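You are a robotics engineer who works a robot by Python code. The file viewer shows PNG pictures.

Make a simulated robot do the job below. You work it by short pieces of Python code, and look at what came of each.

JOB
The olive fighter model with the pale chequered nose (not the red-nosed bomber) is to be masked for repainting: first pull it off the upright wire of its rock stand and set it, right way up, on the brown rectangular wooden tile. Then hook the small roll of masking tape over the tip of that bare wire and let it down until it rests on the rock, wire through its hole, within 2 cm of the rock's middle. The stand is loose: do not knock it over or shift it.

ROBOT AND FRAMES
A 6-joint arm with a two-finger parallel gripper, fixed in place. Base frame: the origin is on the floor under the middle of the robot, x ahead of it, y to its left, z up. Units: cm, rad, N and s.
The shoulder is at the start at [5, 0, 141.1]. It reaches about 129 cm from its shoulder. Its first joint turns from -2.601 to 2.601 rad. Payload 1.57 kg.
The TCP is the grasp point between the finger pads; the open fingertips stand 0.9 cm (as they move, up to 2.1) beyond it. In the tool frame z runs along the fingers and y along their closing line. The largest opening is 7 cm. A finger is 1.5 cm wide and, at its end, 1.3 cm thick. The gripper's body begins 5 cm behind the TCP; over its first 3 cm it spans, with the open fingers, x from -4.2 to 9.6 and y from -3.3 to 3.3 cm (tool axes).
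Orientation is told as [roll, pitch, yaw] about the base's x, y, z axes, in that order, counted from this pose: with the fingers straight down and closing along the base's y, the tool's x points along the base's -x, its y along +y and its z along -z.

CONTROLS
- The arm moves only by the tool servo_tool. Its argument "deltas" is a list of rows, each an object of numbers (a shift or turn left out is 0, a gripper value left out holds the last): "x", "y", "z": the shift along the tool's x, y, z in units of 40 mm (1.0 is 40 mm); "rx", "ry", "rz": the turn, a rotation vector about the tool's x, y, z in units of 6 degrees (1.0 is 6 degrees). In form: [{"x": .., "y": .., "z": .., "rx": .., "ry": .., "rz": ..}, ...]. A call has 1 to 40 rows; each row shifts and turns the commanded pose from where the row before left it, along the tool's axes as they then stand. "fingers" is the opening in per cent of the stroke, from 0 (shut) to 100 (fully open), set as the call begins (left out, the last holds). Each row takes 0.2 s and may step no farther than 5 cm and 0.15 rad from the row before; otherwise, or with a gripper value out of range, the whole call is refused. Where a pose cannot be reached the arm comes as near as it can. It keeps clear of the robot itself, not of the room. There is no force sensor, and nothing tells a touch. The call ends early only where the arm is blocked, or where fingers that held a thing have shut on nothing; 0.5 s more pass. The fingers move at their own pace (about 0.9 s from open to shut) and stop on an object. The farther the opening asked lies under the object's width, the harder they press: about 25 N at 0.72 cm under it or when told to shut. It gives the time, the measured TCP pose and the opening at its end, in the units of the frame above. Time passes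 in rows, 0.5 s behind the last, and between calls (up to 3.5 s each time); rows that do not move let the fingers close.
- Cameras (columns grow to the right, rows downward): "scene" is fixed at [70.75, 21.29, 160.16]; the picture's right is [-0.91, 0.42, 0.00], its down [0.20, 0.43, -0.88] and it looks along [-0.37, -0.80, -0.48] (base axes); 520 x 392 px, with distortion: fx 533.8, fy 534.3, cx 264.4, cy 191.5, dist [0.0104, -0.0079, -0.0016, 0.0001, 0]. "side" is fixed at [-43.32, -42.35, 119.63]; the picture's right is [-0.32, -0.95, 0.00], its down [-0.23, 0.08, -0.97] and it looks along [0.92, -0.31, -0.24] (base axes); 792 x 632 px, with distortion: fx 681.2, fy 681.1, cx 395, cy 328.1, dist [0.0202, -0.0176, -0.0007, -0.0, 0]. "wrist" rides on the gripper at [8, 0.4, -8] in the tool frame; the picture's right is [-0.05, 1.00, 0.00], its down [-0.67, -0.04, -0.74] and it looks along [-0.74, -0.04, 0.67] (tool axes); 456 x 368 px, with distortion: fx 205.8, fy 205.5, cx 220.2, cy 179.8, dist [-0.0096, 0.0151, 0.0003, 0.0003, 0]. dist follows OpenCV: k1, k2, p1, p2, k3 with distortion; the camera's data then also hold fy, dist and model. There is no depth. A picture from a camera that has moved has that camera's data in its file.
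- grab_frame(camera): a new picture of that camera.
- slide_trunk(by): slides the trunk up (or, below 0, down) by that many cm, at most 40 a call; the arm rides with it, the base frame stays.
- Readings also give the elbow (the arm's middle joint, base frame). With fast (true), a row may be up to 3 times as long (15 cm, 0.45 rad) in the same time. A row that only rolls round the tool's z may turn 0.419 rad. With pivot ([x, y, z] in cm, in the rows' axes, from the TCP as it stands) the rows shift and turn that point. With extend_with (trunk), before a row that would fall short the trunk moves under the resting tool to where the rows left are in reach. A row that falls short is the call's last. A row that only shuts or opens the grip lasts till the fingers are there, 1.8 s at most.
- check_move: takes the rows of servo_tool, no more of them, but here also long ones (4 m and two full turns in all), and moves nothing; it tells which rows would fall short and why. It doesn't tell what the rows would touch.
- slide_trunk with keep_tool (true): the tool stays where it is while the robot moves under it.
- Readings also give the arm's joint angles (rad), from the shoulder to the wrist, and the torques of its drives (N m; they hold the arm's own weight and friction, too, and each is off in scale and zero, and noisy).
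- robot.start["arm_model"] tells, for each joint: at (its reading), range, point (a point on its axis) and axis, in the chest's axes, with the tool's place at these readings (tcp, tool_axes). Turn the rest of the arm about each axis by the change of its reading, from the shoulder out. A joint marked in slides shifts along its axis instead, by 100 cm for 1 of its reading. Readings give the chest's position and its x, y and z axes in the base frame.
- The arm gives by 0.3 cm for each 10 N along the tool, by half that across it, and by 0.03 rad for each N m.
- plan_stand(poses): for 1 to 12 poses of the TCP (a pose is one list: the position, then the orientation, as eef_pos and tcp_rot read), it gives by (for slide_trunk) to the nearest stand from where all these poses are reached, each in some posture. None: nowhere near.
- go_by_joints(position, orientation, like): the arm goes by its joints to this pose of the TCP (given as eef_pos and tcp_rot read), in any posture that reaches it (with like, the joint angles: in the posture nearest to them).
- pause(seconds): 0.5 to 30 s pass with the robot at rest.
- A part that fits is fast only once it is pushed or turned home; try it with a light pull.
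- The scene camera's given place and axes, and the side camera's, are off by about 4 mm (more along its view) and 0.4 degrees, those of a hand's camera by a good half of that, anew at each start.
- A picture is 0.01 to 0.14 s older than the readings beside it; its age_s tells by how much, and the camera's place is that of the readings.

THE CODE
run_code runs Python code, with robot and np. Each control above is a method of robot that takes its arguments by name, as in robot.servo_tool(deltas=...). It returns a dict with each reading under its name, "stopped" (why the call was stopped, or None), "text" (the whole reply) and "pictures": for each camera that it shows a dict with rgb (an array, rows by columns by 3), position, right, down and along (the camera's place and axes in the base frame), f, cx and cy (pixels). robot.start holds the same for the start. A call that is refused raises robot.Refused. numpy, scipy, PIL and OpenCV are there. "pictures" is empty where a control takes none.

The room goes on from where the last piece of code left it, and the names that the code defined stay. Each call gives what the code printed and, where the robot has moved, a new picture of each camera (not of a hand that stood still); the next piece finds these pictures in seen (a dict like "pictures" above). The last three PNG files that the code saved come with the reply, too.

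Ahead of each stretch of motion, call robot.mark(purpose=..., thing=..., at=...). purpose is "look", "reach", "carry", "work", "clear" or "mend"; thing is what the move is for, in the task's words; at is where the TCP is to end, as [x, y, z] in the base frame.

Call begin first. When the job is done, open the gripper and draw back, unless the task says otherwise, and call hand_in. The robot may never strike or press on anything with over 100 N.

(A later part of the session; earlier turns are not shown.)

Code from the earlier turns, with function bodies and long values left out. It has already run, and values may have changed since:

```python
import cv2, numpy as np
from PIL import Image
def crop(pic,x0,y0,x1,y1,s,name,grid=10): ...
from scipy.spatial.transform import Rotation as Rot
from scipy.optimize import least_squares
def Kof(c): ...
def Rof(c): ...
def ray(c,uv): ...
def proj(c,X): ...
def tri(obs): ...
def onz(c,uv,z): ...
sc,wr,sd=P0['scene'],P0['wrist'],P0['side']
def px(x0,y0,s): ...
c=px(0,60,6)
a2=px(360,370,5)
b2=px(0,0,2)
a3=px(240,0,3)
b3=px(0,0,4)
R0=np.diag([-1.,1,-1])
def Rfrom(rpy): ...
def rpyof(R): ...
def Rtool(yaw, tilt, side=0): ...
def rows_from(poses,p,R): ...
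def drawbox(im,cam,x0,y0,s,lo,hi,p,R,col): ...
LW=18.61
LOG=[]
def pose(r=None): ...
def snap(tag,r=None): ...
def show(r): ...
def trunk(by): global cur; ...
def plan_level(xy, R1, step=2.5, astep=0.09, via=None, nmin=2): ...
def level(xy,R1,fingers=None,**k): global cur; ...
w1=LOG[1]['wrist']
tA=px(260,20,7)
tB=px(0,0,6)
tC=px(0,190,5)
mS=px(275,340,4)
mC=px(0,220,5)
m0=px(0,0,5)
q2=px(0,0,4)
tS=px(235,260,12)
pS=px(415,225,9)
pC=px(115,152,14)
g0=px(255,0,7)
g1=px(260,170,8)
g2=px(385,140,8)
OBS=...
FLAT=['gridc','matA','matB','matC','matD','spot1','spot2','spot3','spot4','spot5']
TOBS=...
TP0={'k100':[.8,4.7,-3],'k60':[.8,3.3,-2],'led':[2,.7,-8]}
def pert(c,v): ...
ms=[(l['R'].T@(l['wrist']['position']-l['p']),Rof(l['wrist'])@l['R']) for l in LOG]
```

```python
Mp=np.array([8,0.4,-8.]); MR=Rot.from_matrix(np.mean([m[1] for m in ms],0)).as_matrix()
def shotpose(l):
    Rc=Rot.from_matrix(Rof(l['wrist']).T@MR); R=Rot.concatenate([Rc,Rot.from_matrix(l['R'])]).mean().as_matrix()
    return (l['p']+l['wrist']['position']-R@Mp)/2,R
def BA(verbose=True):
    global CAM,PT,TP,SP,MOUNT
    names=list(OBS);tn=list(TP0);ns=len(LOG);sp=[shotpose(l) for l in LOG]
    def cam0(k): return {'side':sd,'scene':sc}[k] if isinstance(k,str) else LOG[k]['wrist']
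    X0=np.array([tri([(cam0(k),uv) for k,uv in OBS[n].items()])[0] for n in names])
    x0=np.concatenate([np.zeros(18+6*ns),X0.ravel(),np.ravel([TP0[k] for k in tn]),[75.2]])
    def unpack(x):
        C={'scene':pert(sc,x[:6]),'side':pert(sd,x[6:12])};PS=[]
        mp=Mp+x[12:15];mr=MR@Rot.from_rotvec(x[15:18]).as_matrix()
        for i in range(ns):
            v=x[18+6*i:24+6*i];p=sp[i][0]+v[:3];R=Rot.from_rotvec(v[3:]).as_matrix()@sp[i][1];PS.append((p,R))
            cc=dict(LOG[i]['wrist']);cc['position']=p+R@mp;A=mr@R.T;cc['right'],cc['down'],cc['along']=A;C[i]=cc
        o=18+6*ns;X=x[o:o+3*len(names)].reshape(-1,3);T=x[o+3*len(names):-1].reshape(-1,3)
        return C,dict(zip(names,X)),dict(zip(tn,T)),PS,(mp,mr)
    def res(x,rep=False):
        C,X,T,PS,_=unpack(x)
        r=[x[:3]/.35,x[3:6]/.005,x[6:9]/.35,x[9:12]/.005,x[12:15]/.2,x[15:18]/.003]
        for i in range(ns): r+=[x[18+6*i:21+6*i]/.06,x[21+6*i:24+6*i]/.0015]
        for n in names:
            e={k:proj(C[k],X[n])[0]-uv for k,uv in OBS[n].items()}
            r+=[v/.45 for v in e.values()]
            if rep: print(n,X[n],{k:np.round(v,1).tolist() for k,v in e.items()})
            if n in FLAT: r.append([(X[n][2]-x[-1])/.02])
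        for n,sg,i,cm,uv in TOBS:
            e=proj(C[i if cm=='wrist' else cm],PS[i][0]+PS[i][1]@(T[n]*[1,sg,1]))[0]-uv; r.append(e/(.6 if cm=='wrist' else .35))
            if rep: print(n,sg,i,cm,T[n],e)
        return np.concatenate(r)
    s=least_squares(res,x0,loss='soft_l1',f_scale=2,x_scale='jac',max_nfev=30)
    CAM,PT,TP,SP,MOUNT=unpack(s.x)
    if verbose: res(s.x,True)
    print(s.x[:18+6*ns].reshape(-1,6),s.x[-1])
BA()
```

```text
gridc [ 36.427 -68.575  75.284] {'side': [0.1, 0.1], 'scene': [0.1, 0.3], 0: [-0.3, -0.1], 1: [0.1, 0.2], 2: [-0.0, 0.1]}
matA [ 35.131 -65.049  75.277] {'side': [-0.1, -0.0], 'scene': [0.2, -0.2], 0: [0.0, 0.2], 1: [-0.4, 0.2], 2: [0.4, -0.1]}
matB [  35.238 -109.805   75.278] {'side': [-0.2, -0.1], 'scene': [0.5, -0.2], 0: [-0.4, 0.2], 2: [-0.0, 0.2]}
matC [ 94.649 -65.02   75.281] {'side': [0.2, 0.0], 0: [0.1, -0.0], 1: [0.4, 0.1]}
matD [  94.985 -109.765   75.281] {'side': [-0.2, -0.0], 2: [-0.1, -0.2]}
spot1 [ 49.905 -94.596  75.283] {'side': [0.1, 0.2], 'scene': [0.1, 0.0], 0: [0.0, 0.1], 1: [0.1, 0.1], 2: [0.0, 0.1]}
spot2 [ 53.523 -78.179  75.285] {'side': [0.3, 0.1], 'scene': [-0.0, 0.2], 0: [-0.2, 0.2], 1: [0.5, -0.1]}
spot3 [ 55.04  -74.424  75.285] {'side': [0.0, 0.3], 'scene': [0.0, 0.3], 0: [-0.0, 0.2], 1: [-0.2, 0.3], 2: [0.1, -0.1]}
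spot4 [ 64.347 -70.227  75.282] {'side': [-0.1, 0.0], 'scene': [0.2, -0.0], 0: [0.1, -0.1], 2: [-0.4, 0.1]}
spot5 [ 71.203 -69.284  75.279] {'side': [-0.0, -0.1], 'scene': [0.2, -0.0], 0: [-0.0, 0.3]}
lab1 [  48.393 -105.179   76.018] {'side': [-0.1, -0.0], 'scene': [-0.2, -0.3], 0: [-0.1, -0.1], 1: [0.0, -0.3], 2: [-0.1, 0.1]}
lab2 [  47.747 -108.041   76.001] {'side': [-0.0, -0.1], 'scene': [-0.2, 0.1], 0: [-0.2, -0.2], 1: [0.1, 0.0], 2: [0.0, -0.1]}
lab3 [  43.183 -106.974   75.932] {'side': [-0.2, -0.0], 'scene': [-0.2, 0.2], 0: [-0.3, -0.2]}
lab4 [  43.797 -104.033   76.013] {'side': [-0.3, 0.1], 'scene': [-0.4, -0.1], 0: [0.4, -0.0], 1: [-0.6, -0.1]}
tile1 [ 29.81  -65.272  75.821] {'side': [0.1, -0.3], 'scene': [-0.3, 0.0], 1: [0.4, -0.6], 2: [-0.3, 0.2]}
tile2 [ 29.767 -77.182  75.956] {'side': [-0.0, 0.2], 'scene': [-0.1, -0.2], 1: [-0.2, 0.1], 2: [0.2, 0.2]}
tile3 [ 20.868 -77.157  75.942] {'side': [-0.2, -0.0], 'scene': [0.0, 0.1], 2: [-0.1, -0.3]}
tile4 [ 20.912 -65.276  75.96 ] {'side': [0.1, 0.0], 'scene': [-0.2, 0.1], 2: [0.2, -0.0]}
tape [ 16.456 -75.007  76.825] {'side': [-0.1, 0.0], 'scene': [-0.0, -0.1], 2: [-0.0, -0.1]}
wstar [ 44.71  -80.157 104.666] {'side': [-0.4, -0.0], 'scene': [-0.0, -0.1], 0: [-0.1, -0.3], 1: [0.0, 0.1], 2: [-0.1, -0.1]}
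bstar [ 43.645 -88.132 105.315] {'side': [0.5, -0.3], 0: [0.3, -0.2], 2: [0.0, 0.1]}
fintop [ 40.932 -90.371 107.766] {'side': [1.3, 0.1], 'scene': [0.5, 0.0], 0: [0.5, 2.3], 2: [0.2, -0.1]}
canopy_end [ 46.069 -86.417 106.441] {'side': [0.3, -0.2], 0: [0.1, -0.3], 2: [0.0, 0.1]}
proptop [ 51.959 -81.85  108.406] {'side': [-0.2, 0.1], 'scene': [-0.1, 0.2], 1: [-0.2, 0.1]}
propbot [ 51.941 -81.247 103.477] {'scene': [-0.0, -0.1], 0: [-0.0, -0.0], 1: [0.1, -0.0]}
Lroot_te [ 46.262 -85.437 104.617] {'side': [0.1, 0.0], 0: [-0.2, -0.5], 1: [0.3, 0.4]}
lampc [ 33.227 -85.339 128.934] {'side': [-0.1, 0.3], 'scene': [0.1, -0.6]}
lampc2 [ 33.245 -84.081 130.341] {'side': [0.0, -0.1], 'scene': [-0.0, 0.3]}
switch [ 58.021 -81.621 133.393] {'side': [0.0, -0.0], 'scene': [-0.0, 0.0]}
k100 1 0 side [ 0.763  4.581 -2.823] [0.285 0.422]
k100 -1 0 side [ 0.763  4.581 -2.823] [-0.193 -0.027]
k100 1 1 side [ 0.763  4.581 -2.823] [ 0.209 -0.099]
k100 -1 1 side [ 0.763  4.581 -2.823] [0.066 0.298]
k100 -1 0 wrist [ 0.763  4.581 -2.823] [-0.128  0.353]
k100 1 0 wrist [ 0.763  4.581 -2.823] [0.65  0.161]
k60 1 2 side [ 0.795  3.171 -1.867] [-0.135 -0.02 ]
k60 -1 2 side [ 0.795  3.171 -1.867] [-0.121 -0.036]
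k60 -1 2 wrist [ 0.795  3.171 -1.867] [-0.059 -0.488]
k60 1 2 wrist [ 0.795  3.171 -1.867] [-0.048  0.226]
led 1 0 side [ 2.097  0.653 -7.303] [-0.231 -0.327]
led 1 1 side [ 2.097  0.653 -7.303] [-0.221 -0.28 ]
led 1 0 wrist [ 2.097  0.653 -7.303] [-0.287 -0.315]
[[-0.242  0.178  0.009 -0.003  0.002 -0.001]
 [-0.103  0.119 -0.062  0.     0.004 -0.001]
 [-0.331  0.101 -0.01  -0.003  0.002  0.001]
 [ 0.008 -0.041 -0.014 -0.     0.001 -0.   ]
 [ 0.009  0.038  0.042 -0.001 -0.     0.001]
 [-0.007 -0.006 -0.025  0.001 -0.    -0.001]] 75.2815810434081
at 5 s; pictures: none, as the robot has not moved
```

```python
from scipy.ndimage import map_coordinates, gaussian_filter
def wire_obs(cam,rgb,A,B,zs,hw=3):
    out=[];g=rgb.astype(float)[...,1]
    for z in zs:
        X=A+(B-A)*(z-A[2])/(B[2]-A[2]);u=proj(cam,[X,X+[0,0,.1]]);t=u[1]-u[0];t/=np.linalg.norm(t);n=np.array([-t[1],t[0]])
        s=np.arange(-hw,hw+.01,.1);pr=np.mean([map_coordinates(g,(u[0]+k*t+s[:,None]*n)[:,::-1].T,order=3) for k in range(-3,4)],0)
        out.append(u[0]+n*s[pr.argmin()])
    return out
A=np.array([47.6,-85.5,80.]);B=np.array([47.5,-85.3,104.])
def fitwire(views,A,B):
    for it in range(2):
        W=[(cam,uv) for cam,rgb,zs in views for uv in wire_obs(cam,rgb,A,B,zs)]
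        rays=[ray(cm,uv) for cm,uv in W]
        def r(x):
            a=np.array([x[0],x[1],80]);d=np.array([x[2]-x[0],x[3]-x[1],24])
            return [np.dot(a-o,np.cross(d,v))/np.linalg.norm(np.cross(d,v)) for o,v in rays]
        s=least_squares(r,[*A[:2],*B[:2]],loss='cauchy',f_scale=.03);A=np.array([*s.x[:2],80]);B=np.array([*s.x[2:],104])
    print(A,B,np.median(np.abs(s.fun)));return A,B
WA,WB=fitwire([(CAM['side'],sd['rgb'],np.arange(82,103.5,1)),(CAM['scene'],sc['rgb'],np.arange(82,102,1)),(CAM[0],wr['rgb'],np.arange(83,98,1)),(CAM[1],w1['rgb'],np.arange(83,100,1))],A,B)
print('wire lean',np.degrees((WB-WA)[:2]/24))
# symmetric fit of the plane
sym={'wtip':([(2,q2(982,662))],[(2,q2(168,714))]),'ttip':([(2,q2(708,196))],[(2,q2(337,205))])}
for k in ('fintop','canopy_end','proptop','propbot'):print(k,PT[k])
hub=(PT['proptop']+PT['propbot'])/2;print('hub',hub)
for k,v in {'Ltip':[(2,q2(982,662)),('scene',pC(960,607))],'Rtip':[(2,q2(168,714)),('scene',pC(75,308))],
 'tL':[(2,q2(708,196)),('scene',pC(990,288))],'tR':[(2,q2(337,205)),('scene',pC(657,177))],
 'finroot':[(2,q2(533,296)),('side',pS(862,259)),(0,c(197,571))],
 'tailwheel':[('side',pS(858,366)),(0,c(222,530))],
 'bombL':[('scene',pC(630,672)),(1,tC(333,252)),(0,c(641,630))],
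 'collar':[('side',pS(499,368))],
 }.items():
    if len(v)>1: print(k,*tri([(CAM[a],uv) for a,uv in v]))
```

```text
[ 47.405 -85.27   80.   ] [ 47.784 -85.378 104.   ] 0.017243787074484762
wire lean [ 0.905 -0.259]
fintop [ 40.932 -90.371 107.766]
canopy_end [ 46.069 -86.417 106.441]
proptop [ 51.959 -81.85  108.406]
propbot [ 51.941 -81.247 103.477]
hub [ 51.95  -81.548 105.942]
Ltip [ 43.244 -78.231 104.598] [array([ 0.7, -0.5]), array([-0.3,  0. ])]
Rtip [ 53.945 -90.958 106.319] [array([ 0.3, -0.1]), array([-0. , -0.1])]
tL [ 39.511 -87.881 105.043] [array([-0.5,  0.5]), array([ 0.2, -0. ])]
tR [ 43.74  -92.994 105.728] [array([-0.4,  0.1]), array([0.1, 0. ])]
finroot [ 42.869 -89.228 105.919] [array([-0.3, -0. ]), array([-0.3,  0.1]), array([-0.4, -0.1])]
tailwheel [ 42.82  -89.349 104.285] [array([ 0.5, -0.4]), array([ 0.7, -0.1])]
bombL [ 47.89  -80.595 103.364] [array([-0.1, -0.1]), array([-0. ,  0.2]), array([ 0.1, -0.3])]
at 5 s; pictures: none, as the robot has not moved
```

```python
tailc=np.array([42.85,-89.29,105.2]); fw=(hub-tailc)/np.linalg.norm(hub-tailc)
lf=np.array([43.244,-78.231,104.598])-[53.945,-90.958,106.319]; print('ortho',lf@fw/np.linalg.norm(lf)); lf-=fw*(lf@fw); lf/=np.linalg.norm(lf); up=np.cross(fw,lf)
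PR=np.c_[fw,lf,up]; PO=hub-5.66*fw
print(PO,Rot.from_matrix(PR).as_euler('ZYX',degrees=True))
Rg=PR@Rot.from_euler('y',32.5,degrees=True).as_matrix()@R0
F=PO+PR@[-2.25,0,-0.8]; G=F-Rg[:,2]*2.1
print('G',G,'W',G-Rg[:,2]*LW,Rg)
rows,ps=plan_level(G[:2],Rg,step=1.5)
for q,Q in ps: print(q, PR.T@(q+Q@[-.75,-2.5,2]-PO), q-Q[:,2]*LW)
print(robot.check_move(deltas=rows)['text'])
robot.mark(purpose='reach',thing='olive fighter model',at=G.tolist())
level(G[:2],Rg,step=1.5,fingers=50)
L=snap('over')
crop(L['wrist'],80,0,360,260,4,'a.png')
crop(L['side'],350,30,560,300,4,'b.png')
```

```text
ortho -0.0006240129338927061
[ 47.647 -85.209 105.591] [40.39  -3.552 -5.918]
G [ 46.684 -85.897 106.486] W [ 52.5   -78.824 122.687] [[-0.702 -0.64  -0.313]
 [-0.525  0.762 -0.38 ]
 [ 0.481 -0.103 -0.871]]
[ 43.52 -80.53 111.19] [-0.487  3.358  3.942] [ 51.837 -73.715 126.379]
[ 43.849 -81.103 111.064] [-0.585  2.698  3.774] [ 51.908 -74.259 126.379]
[ 44.406 -82.065 110.863] [-0.745  1.588  3.502] [ 52.026 -75.172 126.379]
[ 45.082 -83.219 110.637] [-0.93   0.25   3.193] [ 52.169 -76.269 126.379]
[ 45.766 -84.371 110.428] [-1.108 -1.093  2.902] [ 52.311 -77.367 126.379]
[ 46.34  -85.327 110.268] [-1.252 -2.212  2.676] [ 52.43  -78.28  126.379]
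[ 46.684 -85.897 110.178] [-1.335 -2.88   2.547] [ 52.5   -78.824 126.379]
every row is in reach
{'stopped': None, 't': 7.1, 'eef_pos': [46.63, -85.59, 110.1], 'tcp_rot': [-0.115, 0.499, 0.638], 'width': 3.47, 'joint angles': [1.026, 0.0, 0.222, 0.216, -0.489, -1.41, -1.655], 'joint torques': [0.43, -0.01, -0.07, -0.12, -0.68, 0.3, 0.02], 'chest position': [-0.02, 0.05, 126.43]}
6 rows; aim [ 46.684 -85.897 110.178] [-0.118  0.502  0.642]
at 7 s; pictures: scene, wrist, side, a.png, b.png
```

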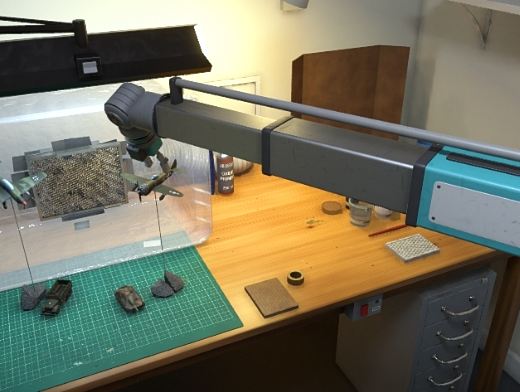

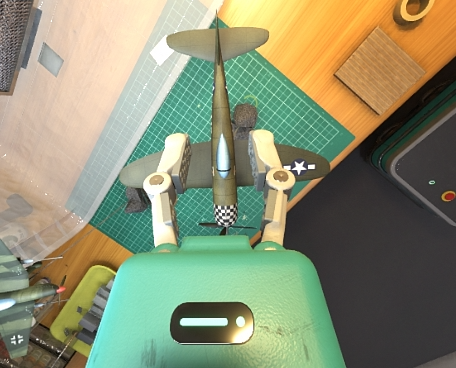

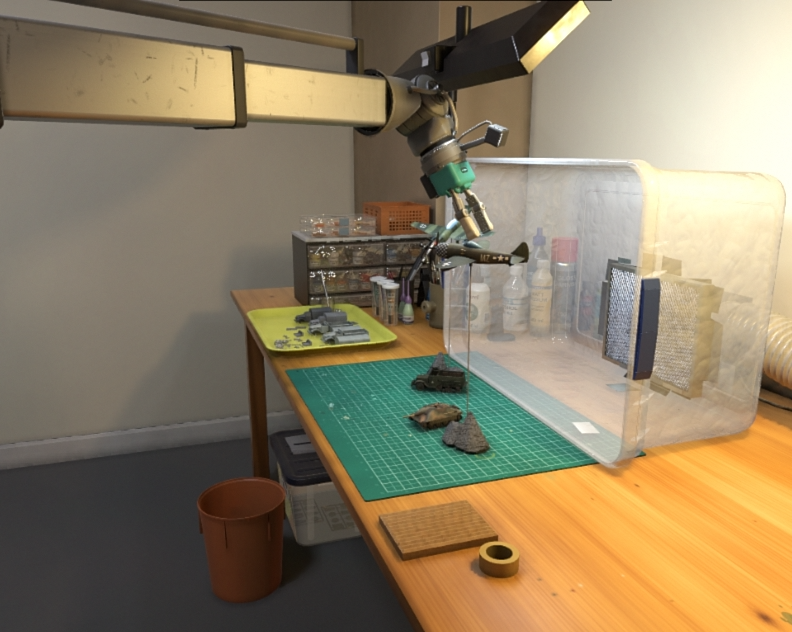

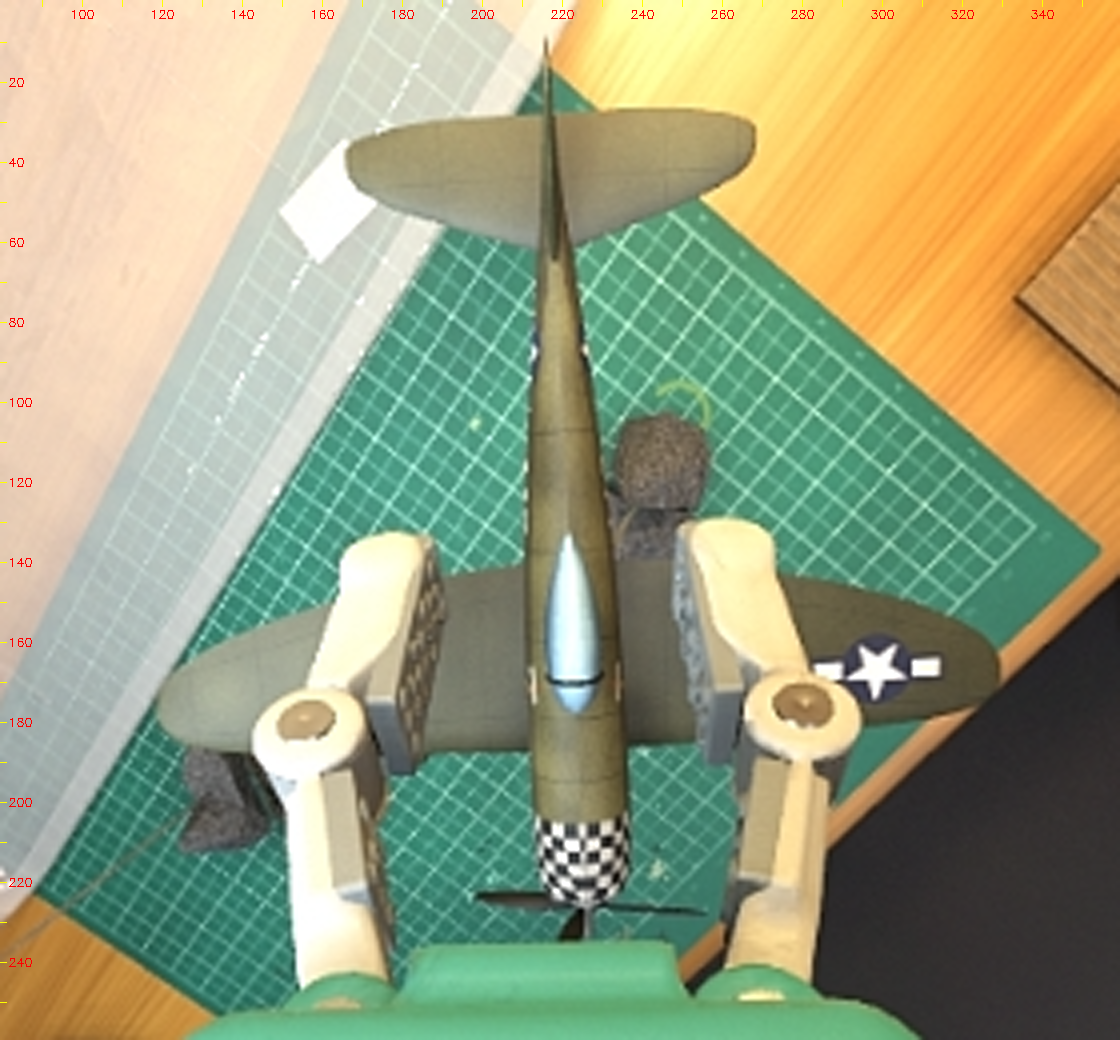

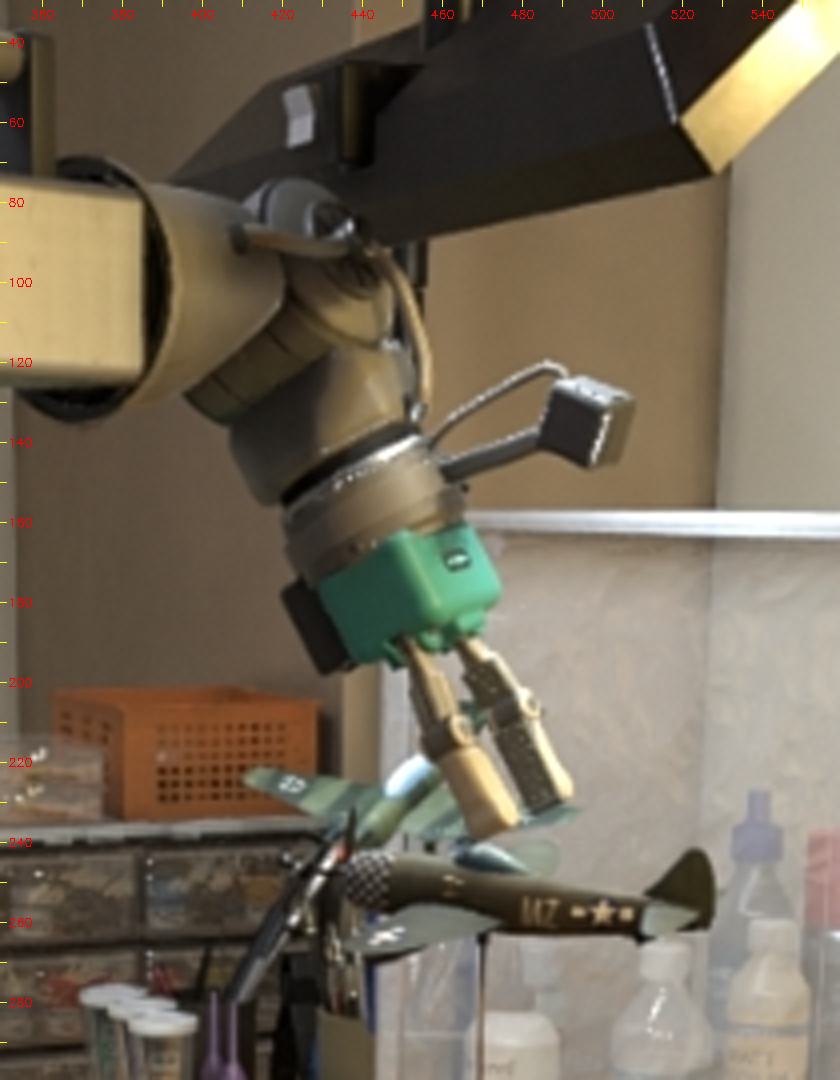

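```python
q3=px(80,0,4);g3=px(350,30,4)
for n,uv in {'gridc':(1036,526),'matA':(1104,548),'spot1':(475,424),'lab1':(319,264),'lab2':(279,211),'spot4':(657,869),'tile2':(1018,294),'wstar':(877,668),'canopy_end':(569,532),'bstar':(585,350)}.items(): OBS[n][3]=q3(*uv)
OBS['finroot']={2:q2(533,296),'side':pS(862,259),0:c(197,571),3:q3(555,262)}
OBS.pop('fintop')
TP0['k50']=[.8,2.8,-1.8]
TOBS+=[('k50',-1,3,'wrist',q3(306,720)),('k50',1,3,'wrist',q3(803,704)),('k50',1,3,'side',g3(460,726)),('k50',-1,3,'side',g3(533,707))]
BA(False)
p,R=SP[3];print('pose',p,rpyof(R),'read',LOG[3]['p'],shotpose(LOG[3])[0])
for k in ('wstar','canopy_end','finroot','proptop','propbot','Lroot_te'): print(k,PT[k],'tool after descent',R.T@(PT[k]-p+[0,0,3.7]))
# fuselage edges on the plane's mid-height plane
def onplane(cam,uv,o,n):
    a,d=ray(cam,uv);return a+d*((o-a)@n)/(d@n)
for l,r_ in [((530,400),(594,400)),((526,500),(607,500)),((525,560),(614,560)),((527,650),(621,650)),((533,800),(629,800))]:
    e=[onplane(CAM[3],q3(*u),PO,up) for u in (l,r_)]
    print(PR.T@((e[0]+e[1])/2-PO),'w',np.linalg.norm(e[0]-e[1]),'tool',R.T@((e[0]+e[1])/2-p+[0,0,3.7]))
for u in [(520,562),(620,560),(470,571),(670,560)]:
    X=onplane(CAM[3],q3(*u),PO-.8*up,up);print('TE',R.T@(X-p+[0,0,3.7]))
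```

```text
[[-0.194  0.16   0.071 -0.003  0.002 -0.001]
 [-0.114  0.111 -0.037  0.     0.003 -0.001]
 [-0.263  0.107 -0.065 -0.003  0.003  0.   ]
 [-0.022 -0.046 -0.025 -0.     0.    -0.   ]
 [ 0.016  0.027  0.039 -0.001 -0.     0.001]
 [-0.033 -0.027 -0.016  0.     0.    -0.   ]
 [ 0.051  0.037  0.002  0.001  0.    -0.001]] 75.35836101233232
pose [ 46.819 -85.511 110.162] [-0.113  0.5    0.636] read [ 46.63 -85.59 110.1 ] [ 46.768 -85.549 110.16 ]
wstar [ 44.671 -80.175 104.741] tool after descent [-2.092  5.626  0.184]
canopy_end [ 46.032 -86.465 106.497] tool after descent [ 1.07  -0.236  0.574]
finroot [ 42.831 -89.262 105.97 ] tool after descent [ 4.537 -0.299  3.09 ]
proptop [ 51.943 -81.888 108.478] tool after descent [-4.541 -0.67  -4.73 ]
propbot [ 51.922 -81.298 103.535] tool after descent [-7.202  0.287 -0.633]
Lroot_te [ 46.185 -85.437 104.698] tool after descent [-0.436  0.634  1.711]
[-4.234 -0.062 -0.   ] w 1.1352453316261288 tool [ 2.415 -0.301  2.653]
[-2.515 -0.064 -0.   ] w 1.482182265124559 tool [ 0.964 -0.29   1.732]
[-1.43 -0.06  0.  ] w 1.6600559750338804 tool [ 0.048 -0.277  1.151]
[ 0.279 -0.053  0.   ] w 1.8059155960199487 tool [-1.395 -0.257  0.235]
[ 3.368 -0.05   0.   ] w 1.9424565427160316 tool [-4.004 -0.23  -1.419]
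TE [-0.438 -1.271  1.787]
TE [-0.472  0.691  1.772]
TE [-0.552 -2.269  1.711]
TE [-0.506  1.666  1.755]
at 7 s; pictures: none, as the robot has not moved
```

```python
def nudge(d,R1=None,**k):
    p,R=pose(); return level(p[:2]+np.array(d)[:2],R if R1 is None else R1,**k)
nudge([-0.16,-0.50],nmin=2)
trunk(-3.6)
L=snap('down')
crop(L['wrist'],80,0,360,260,4,'a.png')
crop(L['side'],400,180,550,290,7,'b.png')
```

```text
{'stopped': None, 't': 7.7, 'eef_pos': [46.68, -86.09, 110.05], 'tcp_rot': [-0.115, 0.499, 0.638], 'width': 3.47, 'joint angles': [1.031, 0.0, 0.225, 0.218, -0.487, -1.408, -1.658], 'joint torques': [-0.12, -0.04, -0.53, -0.45, -0.66, 0.22, 0.0], 'chest position': [-0.02, 0.04, 126.43]}
2 rows; aim [ 46.47 -86.09 110.1 ] [-0.115  0.499  0.638]
{'stopped': None, 't': 8.8, 'eef_pos': [46.51, -86.25, 106.38], 'tcp_rot': [-0.115, 0.501, 0.638], 'width': 3.47, 'joint angles': [1.031, 0.0, 0.225, 0.218, -0.489, -1.408, -1.658], 'joint torques': [-0.03, -0.02, 0.02, 0.09, -0.59, 0.18, 0.01], 'chest position': [0.03, 0.06, 122.56]}
at 9 s; pictures: scene, wrist, side, a.png, b.png
```

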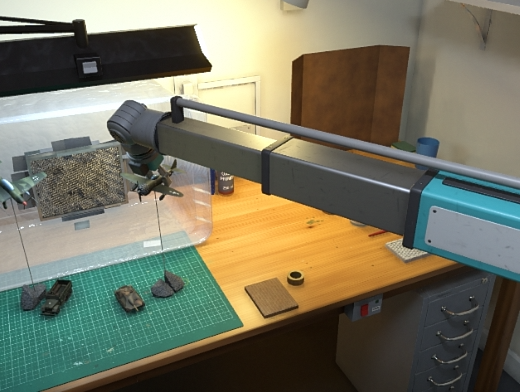

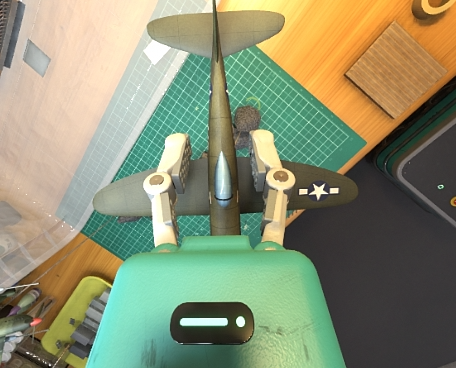

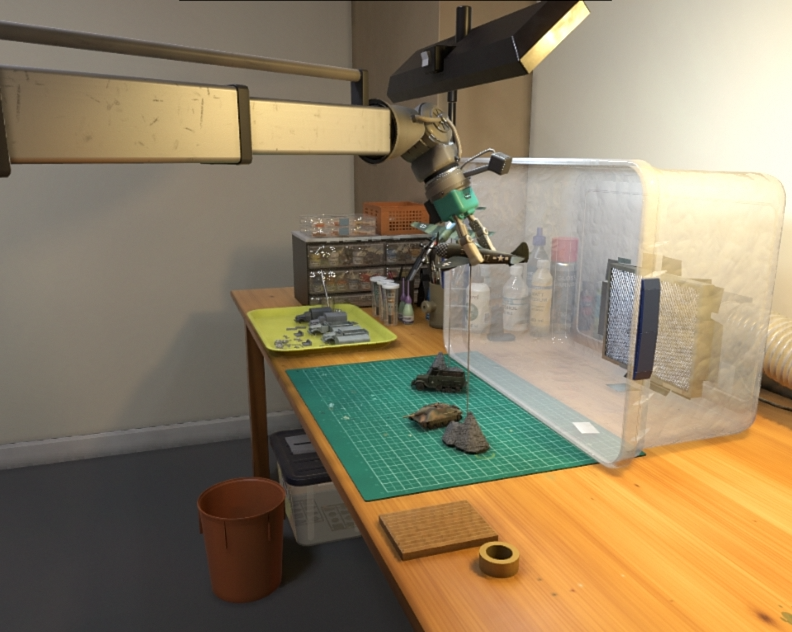

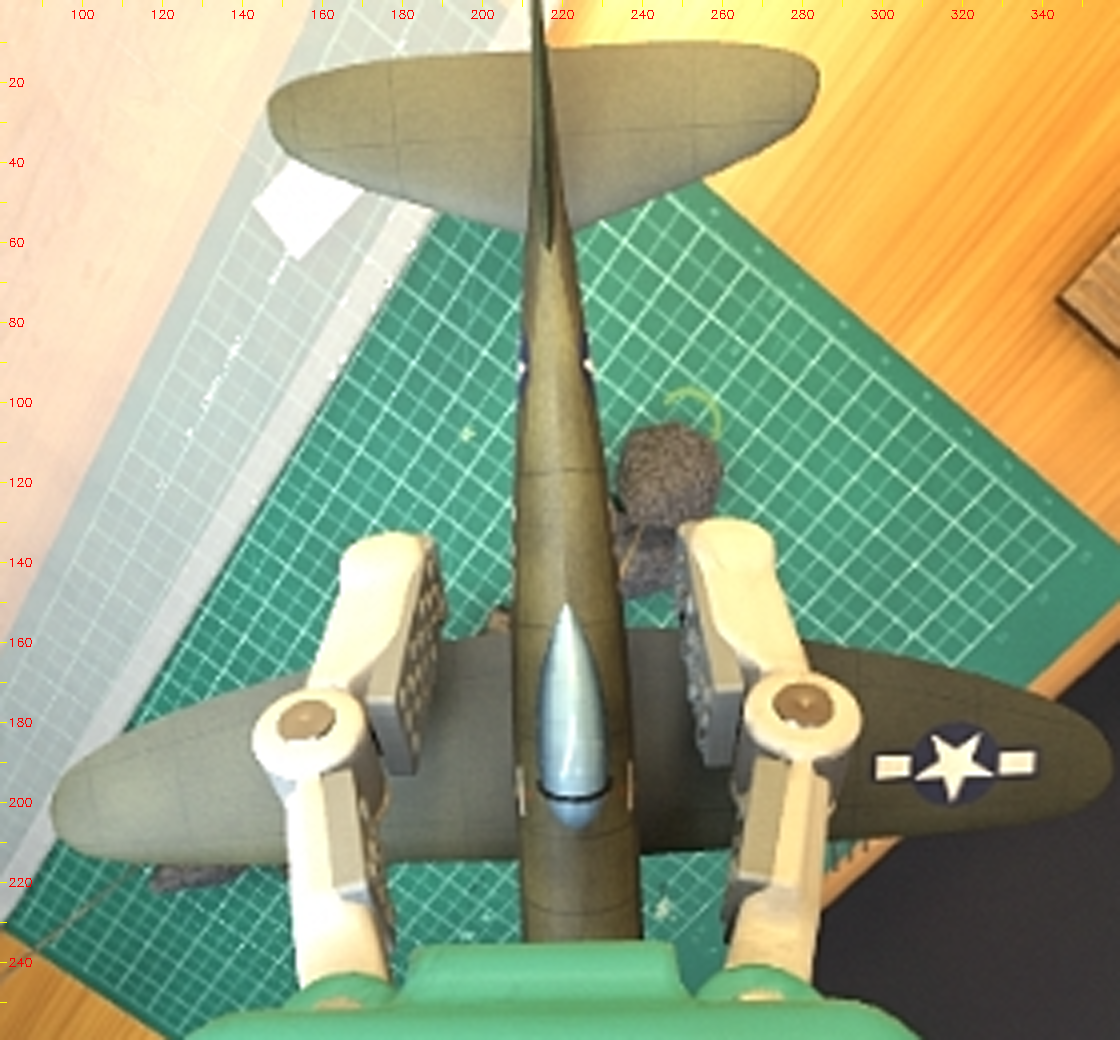

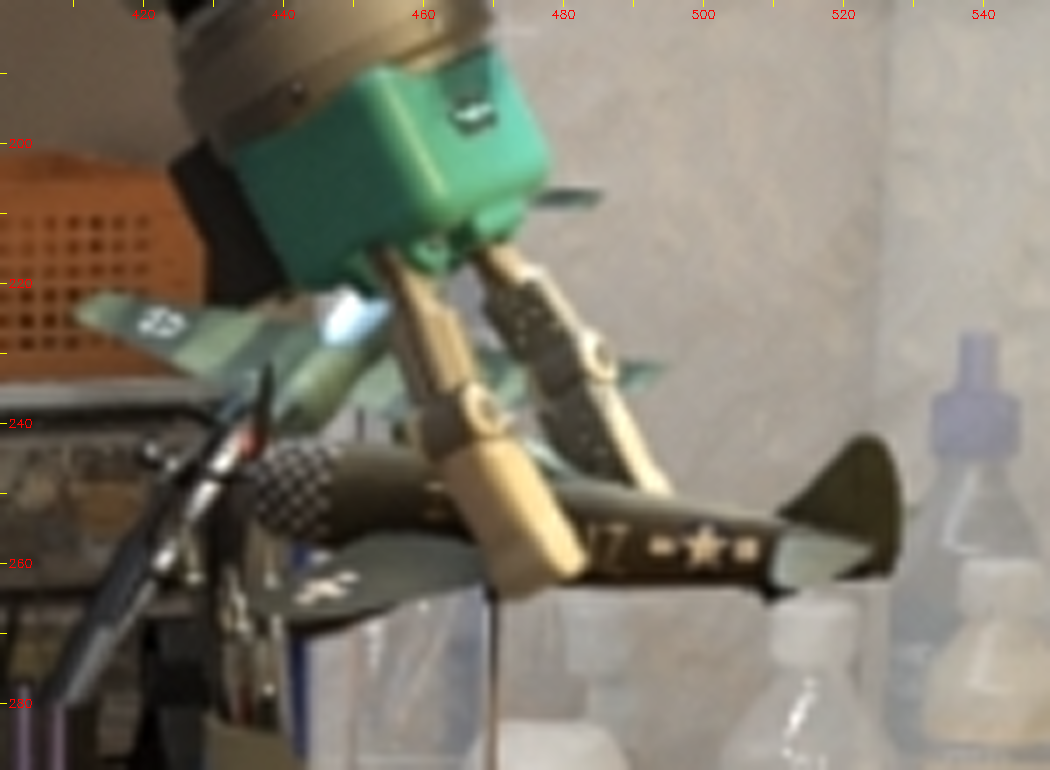

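```python
robot.mark(purpose='reach',thing='olive fighter model',at=pose()[0].tolist())
nudge(lf*0.08,fingers=18,nmin=3)
L=snap('grip')
crop(L['wrist'],80,0,360,260,4,'a.png')
def pair(l0,l1,cam,box,s,name):
    Image.fromarray(np.hstack([crop(l[cam],*box,s,name) for l in (l0,l1)])).save(name)
pair(LOG[0],L,'side',(420,200,540,465),4,'b.png')
```

```text
{'stopped': None, 't': 10.0, 'eef_pos': [46.57, -86.13, 106.44], 'tcp_rot': [-0.117, 0.498, 0.639], 'width': 1.71, 'joint angles': [1.031, 0.0, 0.223, 0.218, -0.485, -1.41, -1.66], 'joint torques': [0.63, -0.01, -0.3, 0.0, -0.56, 0.14, 0.02], 'chest position': [0.03, 0.08, 122.57]}
3 rows; aim [ 46.459 -86.189 106.38 ] [-0.115  0.501  0.638]
at 10 s; pictures: scene, wrist, side, a.png, b.png
```

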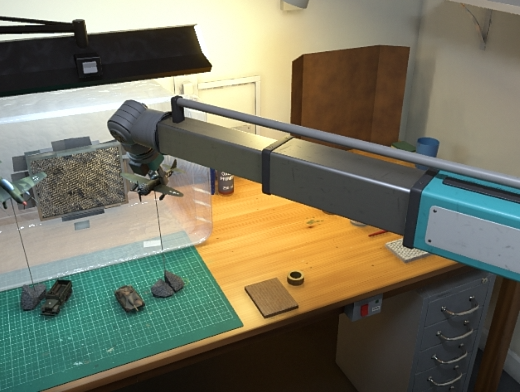

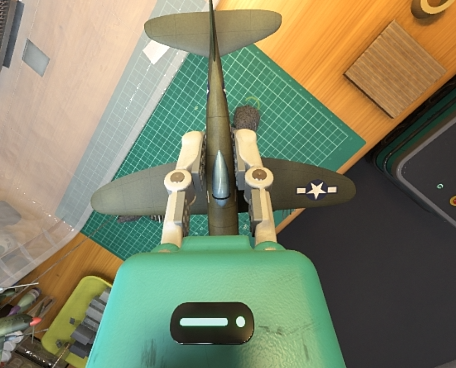

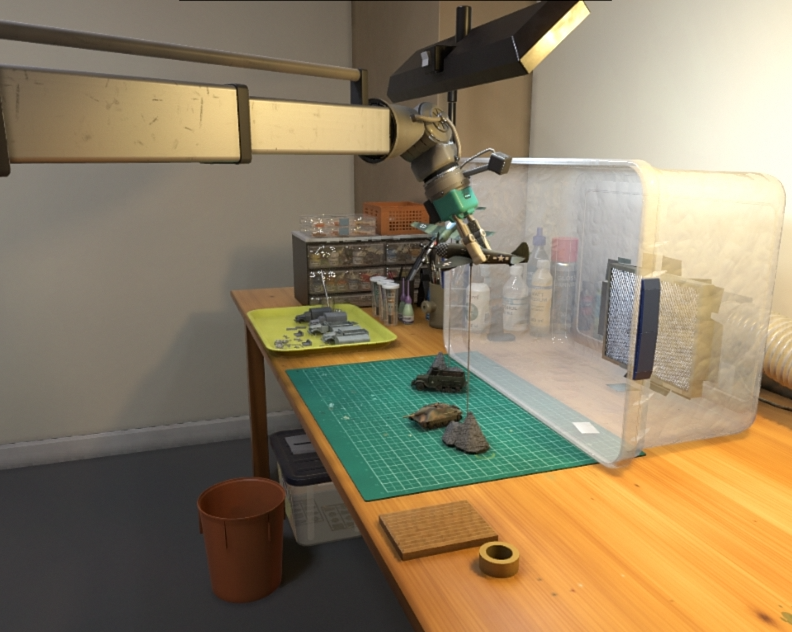

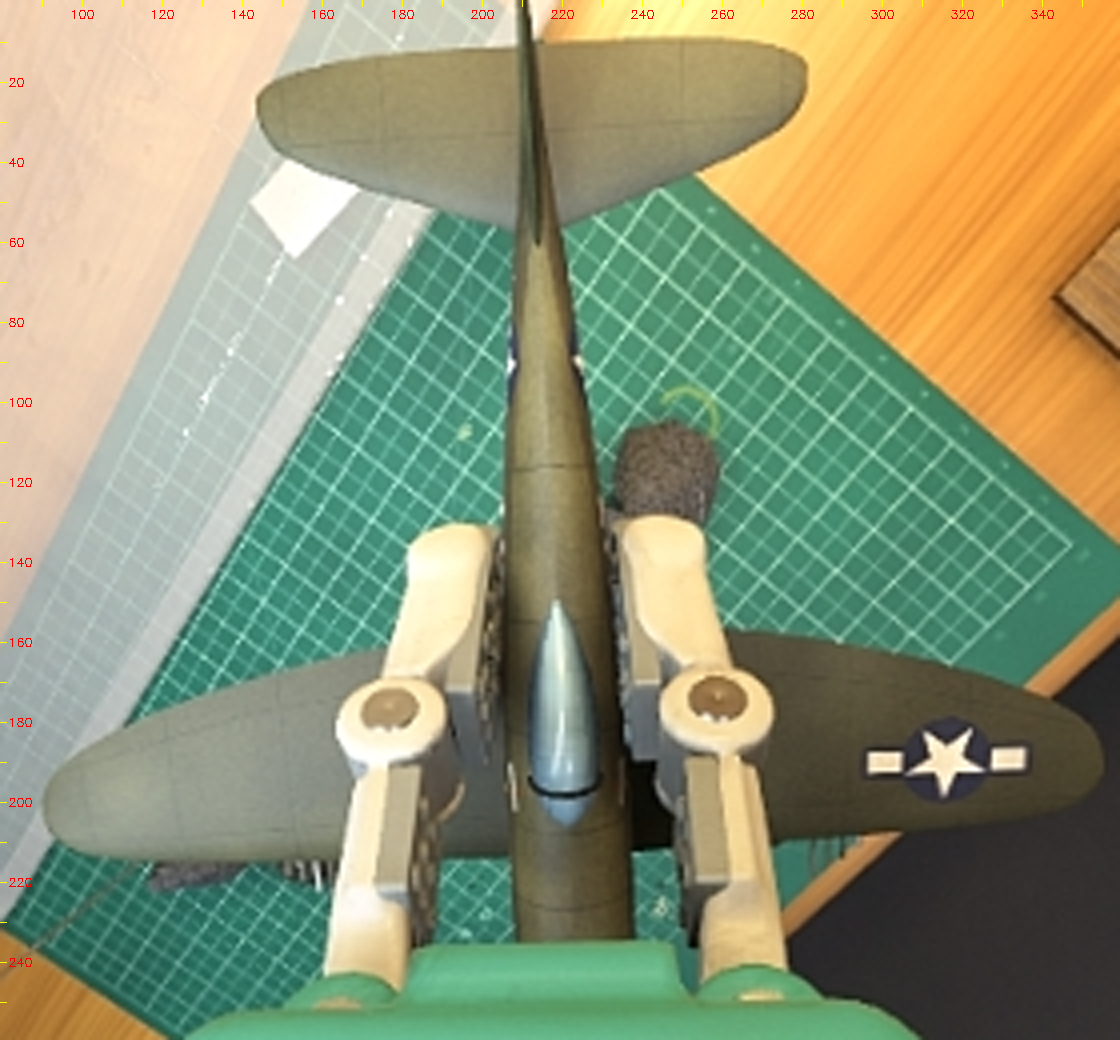

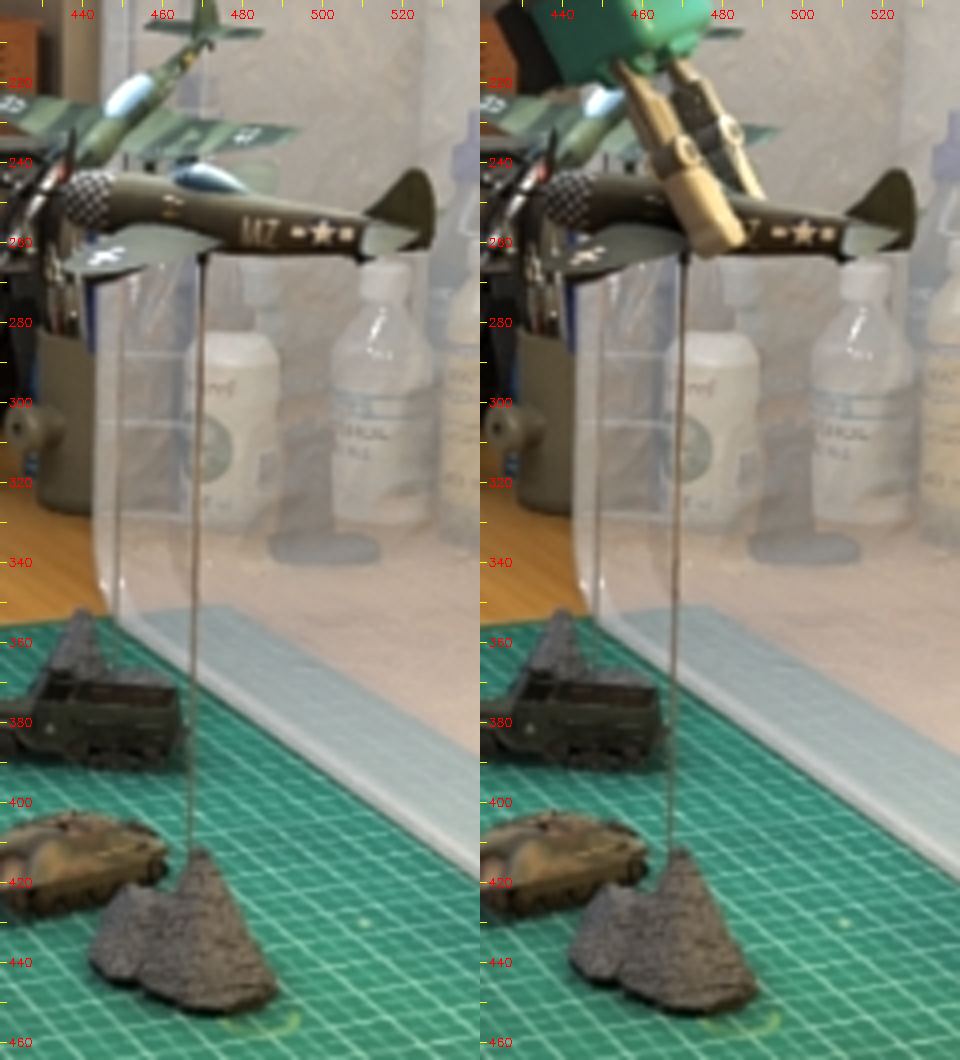

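```python
def shift(a,b,box):
    x0,y0,x1,y1=box
    A=cv2.cvtColor(a['rgb'],cv2.COLOR_RGB2GRAY).astype(np.float32);B=cv2.cvtColor(b['rgb'],cv2.COLOR_RGB2GRAY).astype(np.float32)
    def cen(im):
        r=im['rgb'][y0:y1,x0:x1].astype(float);g=(r[...,1]-r[...,0])/(r[...,1]+r[...,0]+1)
        m=np.clip((0.2-g)/0.12,0,1)*(r.max(2)<150);yy,xx=np.mgrid[y0:y1,x0:x1];return np.array([(m*xx).sum(),(m*yy).sum()])/m.sum()
    return cen(b)-cen(a)
def rock(l): return shift(sd,l['side'],(440,405,495,456)),shift(sc,l['scene'],(147,265,186,300))
print(rock(L))
robot.mark(purpose='work',thing='olive fighter model',at=(pose()[0]+[0,0,3.6]).tolist())
trunk(0.9);L=snap('pull1');rs=rock(L);print(rs)
if np.abs(rs[0]).max()<1.2:
    trunk(2.7);L=snap('pull2');print(rock(L))
pair(LOG[0],L,'side',(420,200,540,465),4,'b.png')
crop(L['side'],420,195,540,285,8,'a.png',grid=5)
```

```text
(array([0.032, 0.005]), array([ 0.027, -0.06 ]))
{'stopped': None, 't': 10.8, 'eef_pos': [46.46, -86.23, 107.42], 'tcp_rot': [-0.115, 0.5, 0.638], 'width': 1.71, 'joint angles': [1.031, 0.0, 0.223, 0.218, -0.487, -1.408, -1.66], 'joint torques': [-0.08, -0.02, -0.05, -0.06, -0.83, 0.26, 0.02], 'chest position': [0.1, -0.01, 123.66]}
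(array([ 1.273, -3.18 ]), array([-0.031, -3.02 ]))
at 11 s; pictures: scene, wrist, side, b.png, a.png
```

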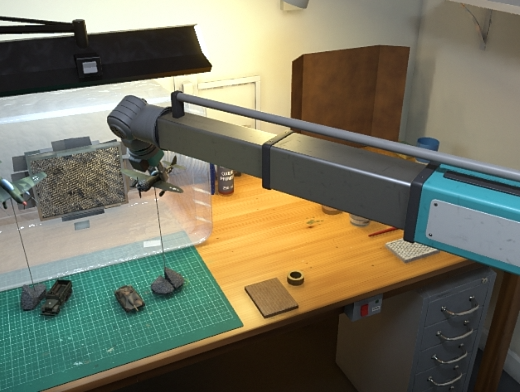

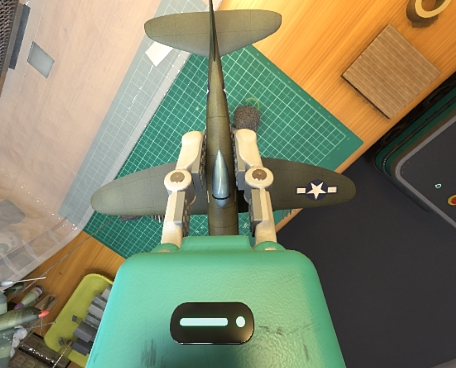

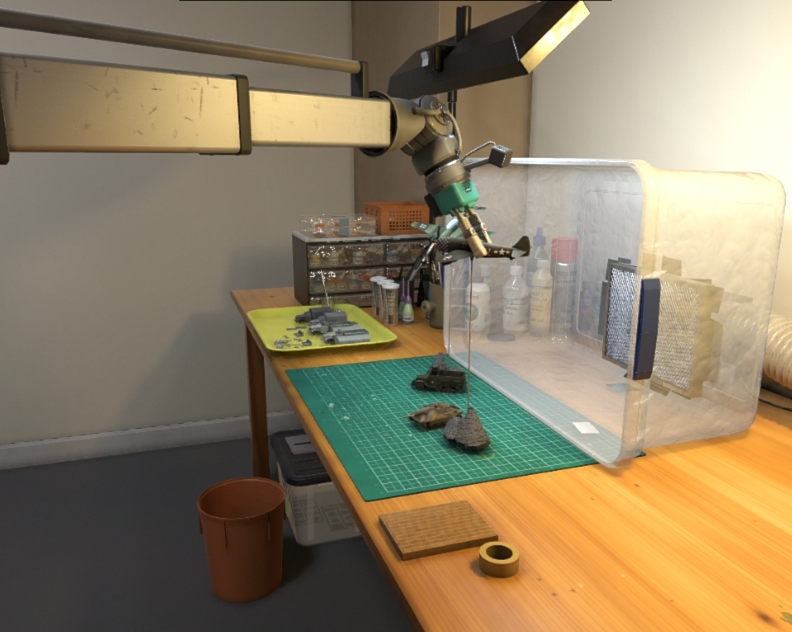

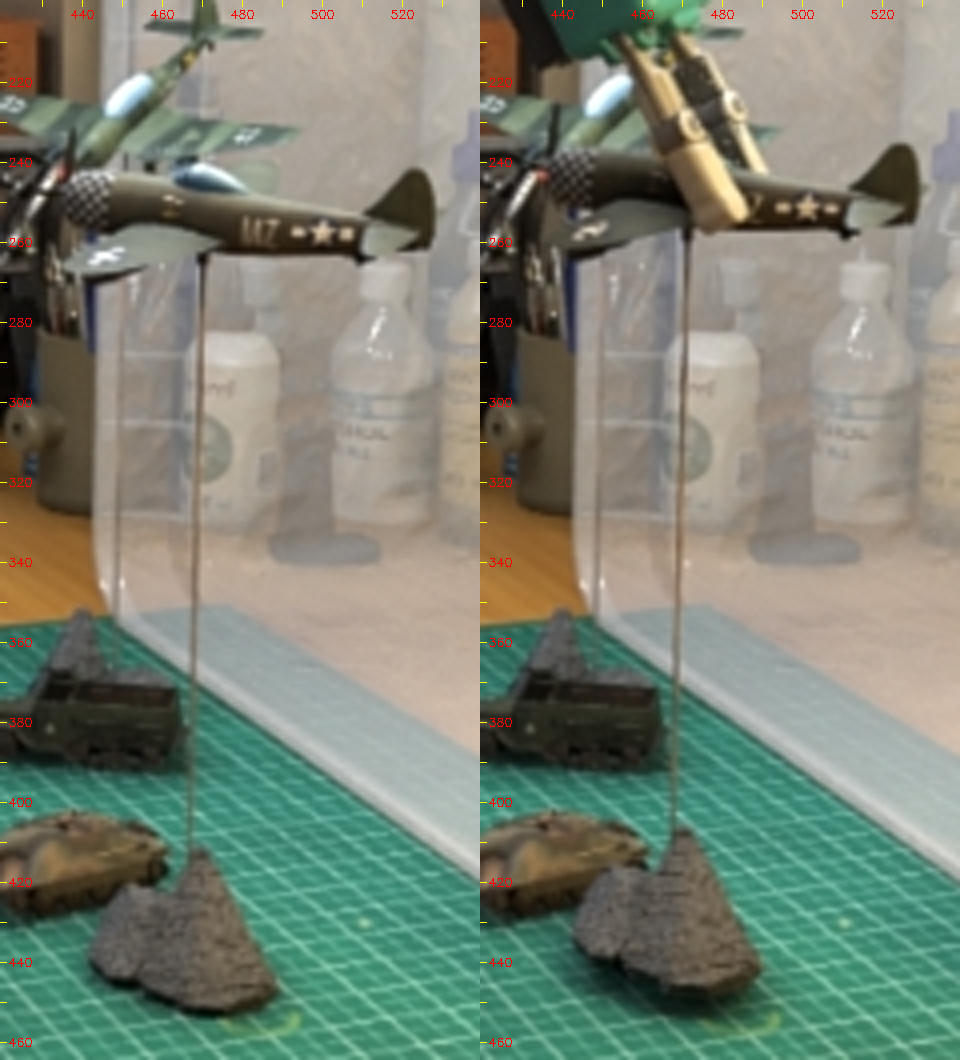

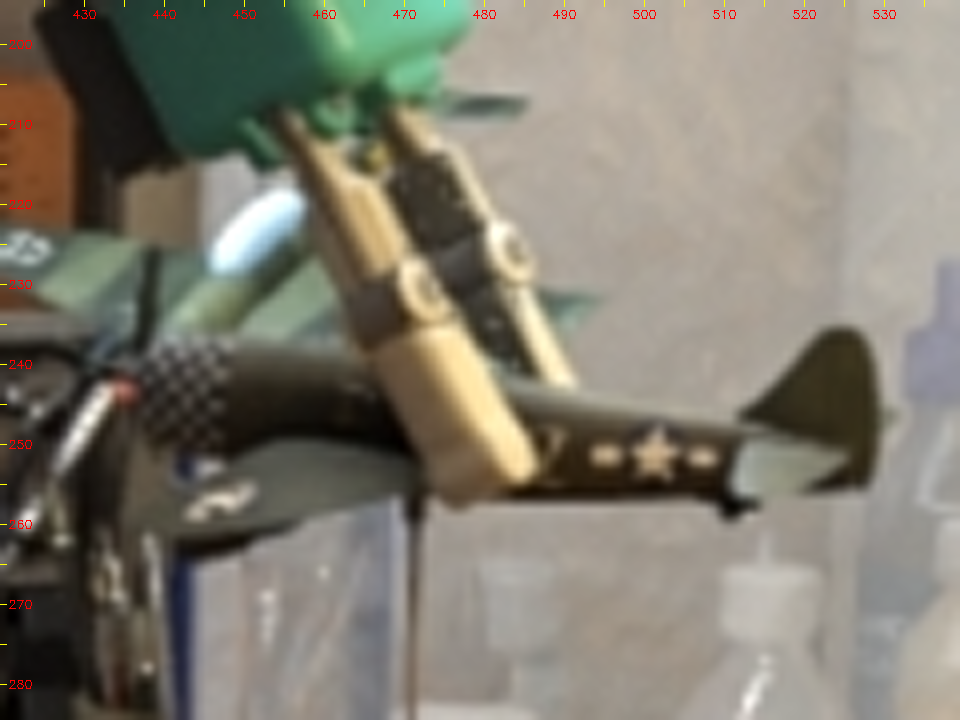

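```python
def track(a,b,box,guess=(0,0),mask=None):
    x0,y0,x1,y1=box
    A=gaussian_filter(a['rgb'].astype(float),(.6,.6,0));B=gaussian_filter(b['rgb'].astype(float),(.6,.6,0))
    yy,xx=np.mgrid[y0:y1,x0:x1];T=A[y0:y1,x0:x1]
    def r(d): return (np.stack([map_coordinates(B[...,k],[yy+d[1],xx+d[0]],order=1) for k in range(3)],-1)*d[2]-T).ravel()
    return least_squares(r,[guess[0]+.01,guess[1]+.01,1],loss='soft_l1',f_scale=5,diff_step=None,x_scale=[1,1,.1]).x[:2]
def rock(l,g=0): return track(sd,l['side'],(462,416,478,442),(0,g)),track(sc,l['scene'],(158,274,178,290),(0,g*.6))
print(rock(L,-5),track(sd,L['side'],(490,252,510,262),(1,-6)))
print('px/cm',np.diff(proj(CAM['side'],[[47,-86,78],[47,-86,79]]),axis=0),np.diff(proj(CAM['side'],[[43.6,-88,105],[43.6,-88,106]]),axis=0),np.diff(proj(CAM['scene'],[[47,-86,78],[47,-86,79]]),axis=0))
cur=robot.pause(seconds=2);show(cur)
L=snap('pause');print(rock(L,-5),track(sd,L['side'],(490,252,510,262),(1,-6)))
pair(LOG[0],L,'side',(435,395,500,465),8,'a.png')
pair(LOG[0],L,'scene',(140,255,195,305),10,'b.png')
pair(LOG[0],L,'side',(455,245,485,280),16,'c.png')
```

```text
(array([ 1.088, -5.385]), array([ 0.052, -3.17 ])) [ 1.229 -6.209]
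px/cm [[ 0.179 -5.961]] [[ 0.276 -6.95 ]] [[-0.346 -3.231]]
{'stopped': None, 't': 12.8, 'eef_pos': [46.58, -86.12, 107.39], 'tcp_rot': [-0.116, 0.5, 0.638], 'width': 1.71, 'joint angles': [1.031, 0.0, 0.223, 0.218, -0.489, -1.408, -1.658], 'joint torques': [0.01, 0.0, -0.15, -0.37, -0.77, 0.23, 0.02], 'chest position': [0.09, 0.0, 123.65]}
(array([ 1.139, -5.387]), array([ 0.11 , -3.197])) [ 0.681 -6.369]
at 13 s; pictures: scene, wrist, side, a.png, b.png, c.png
```

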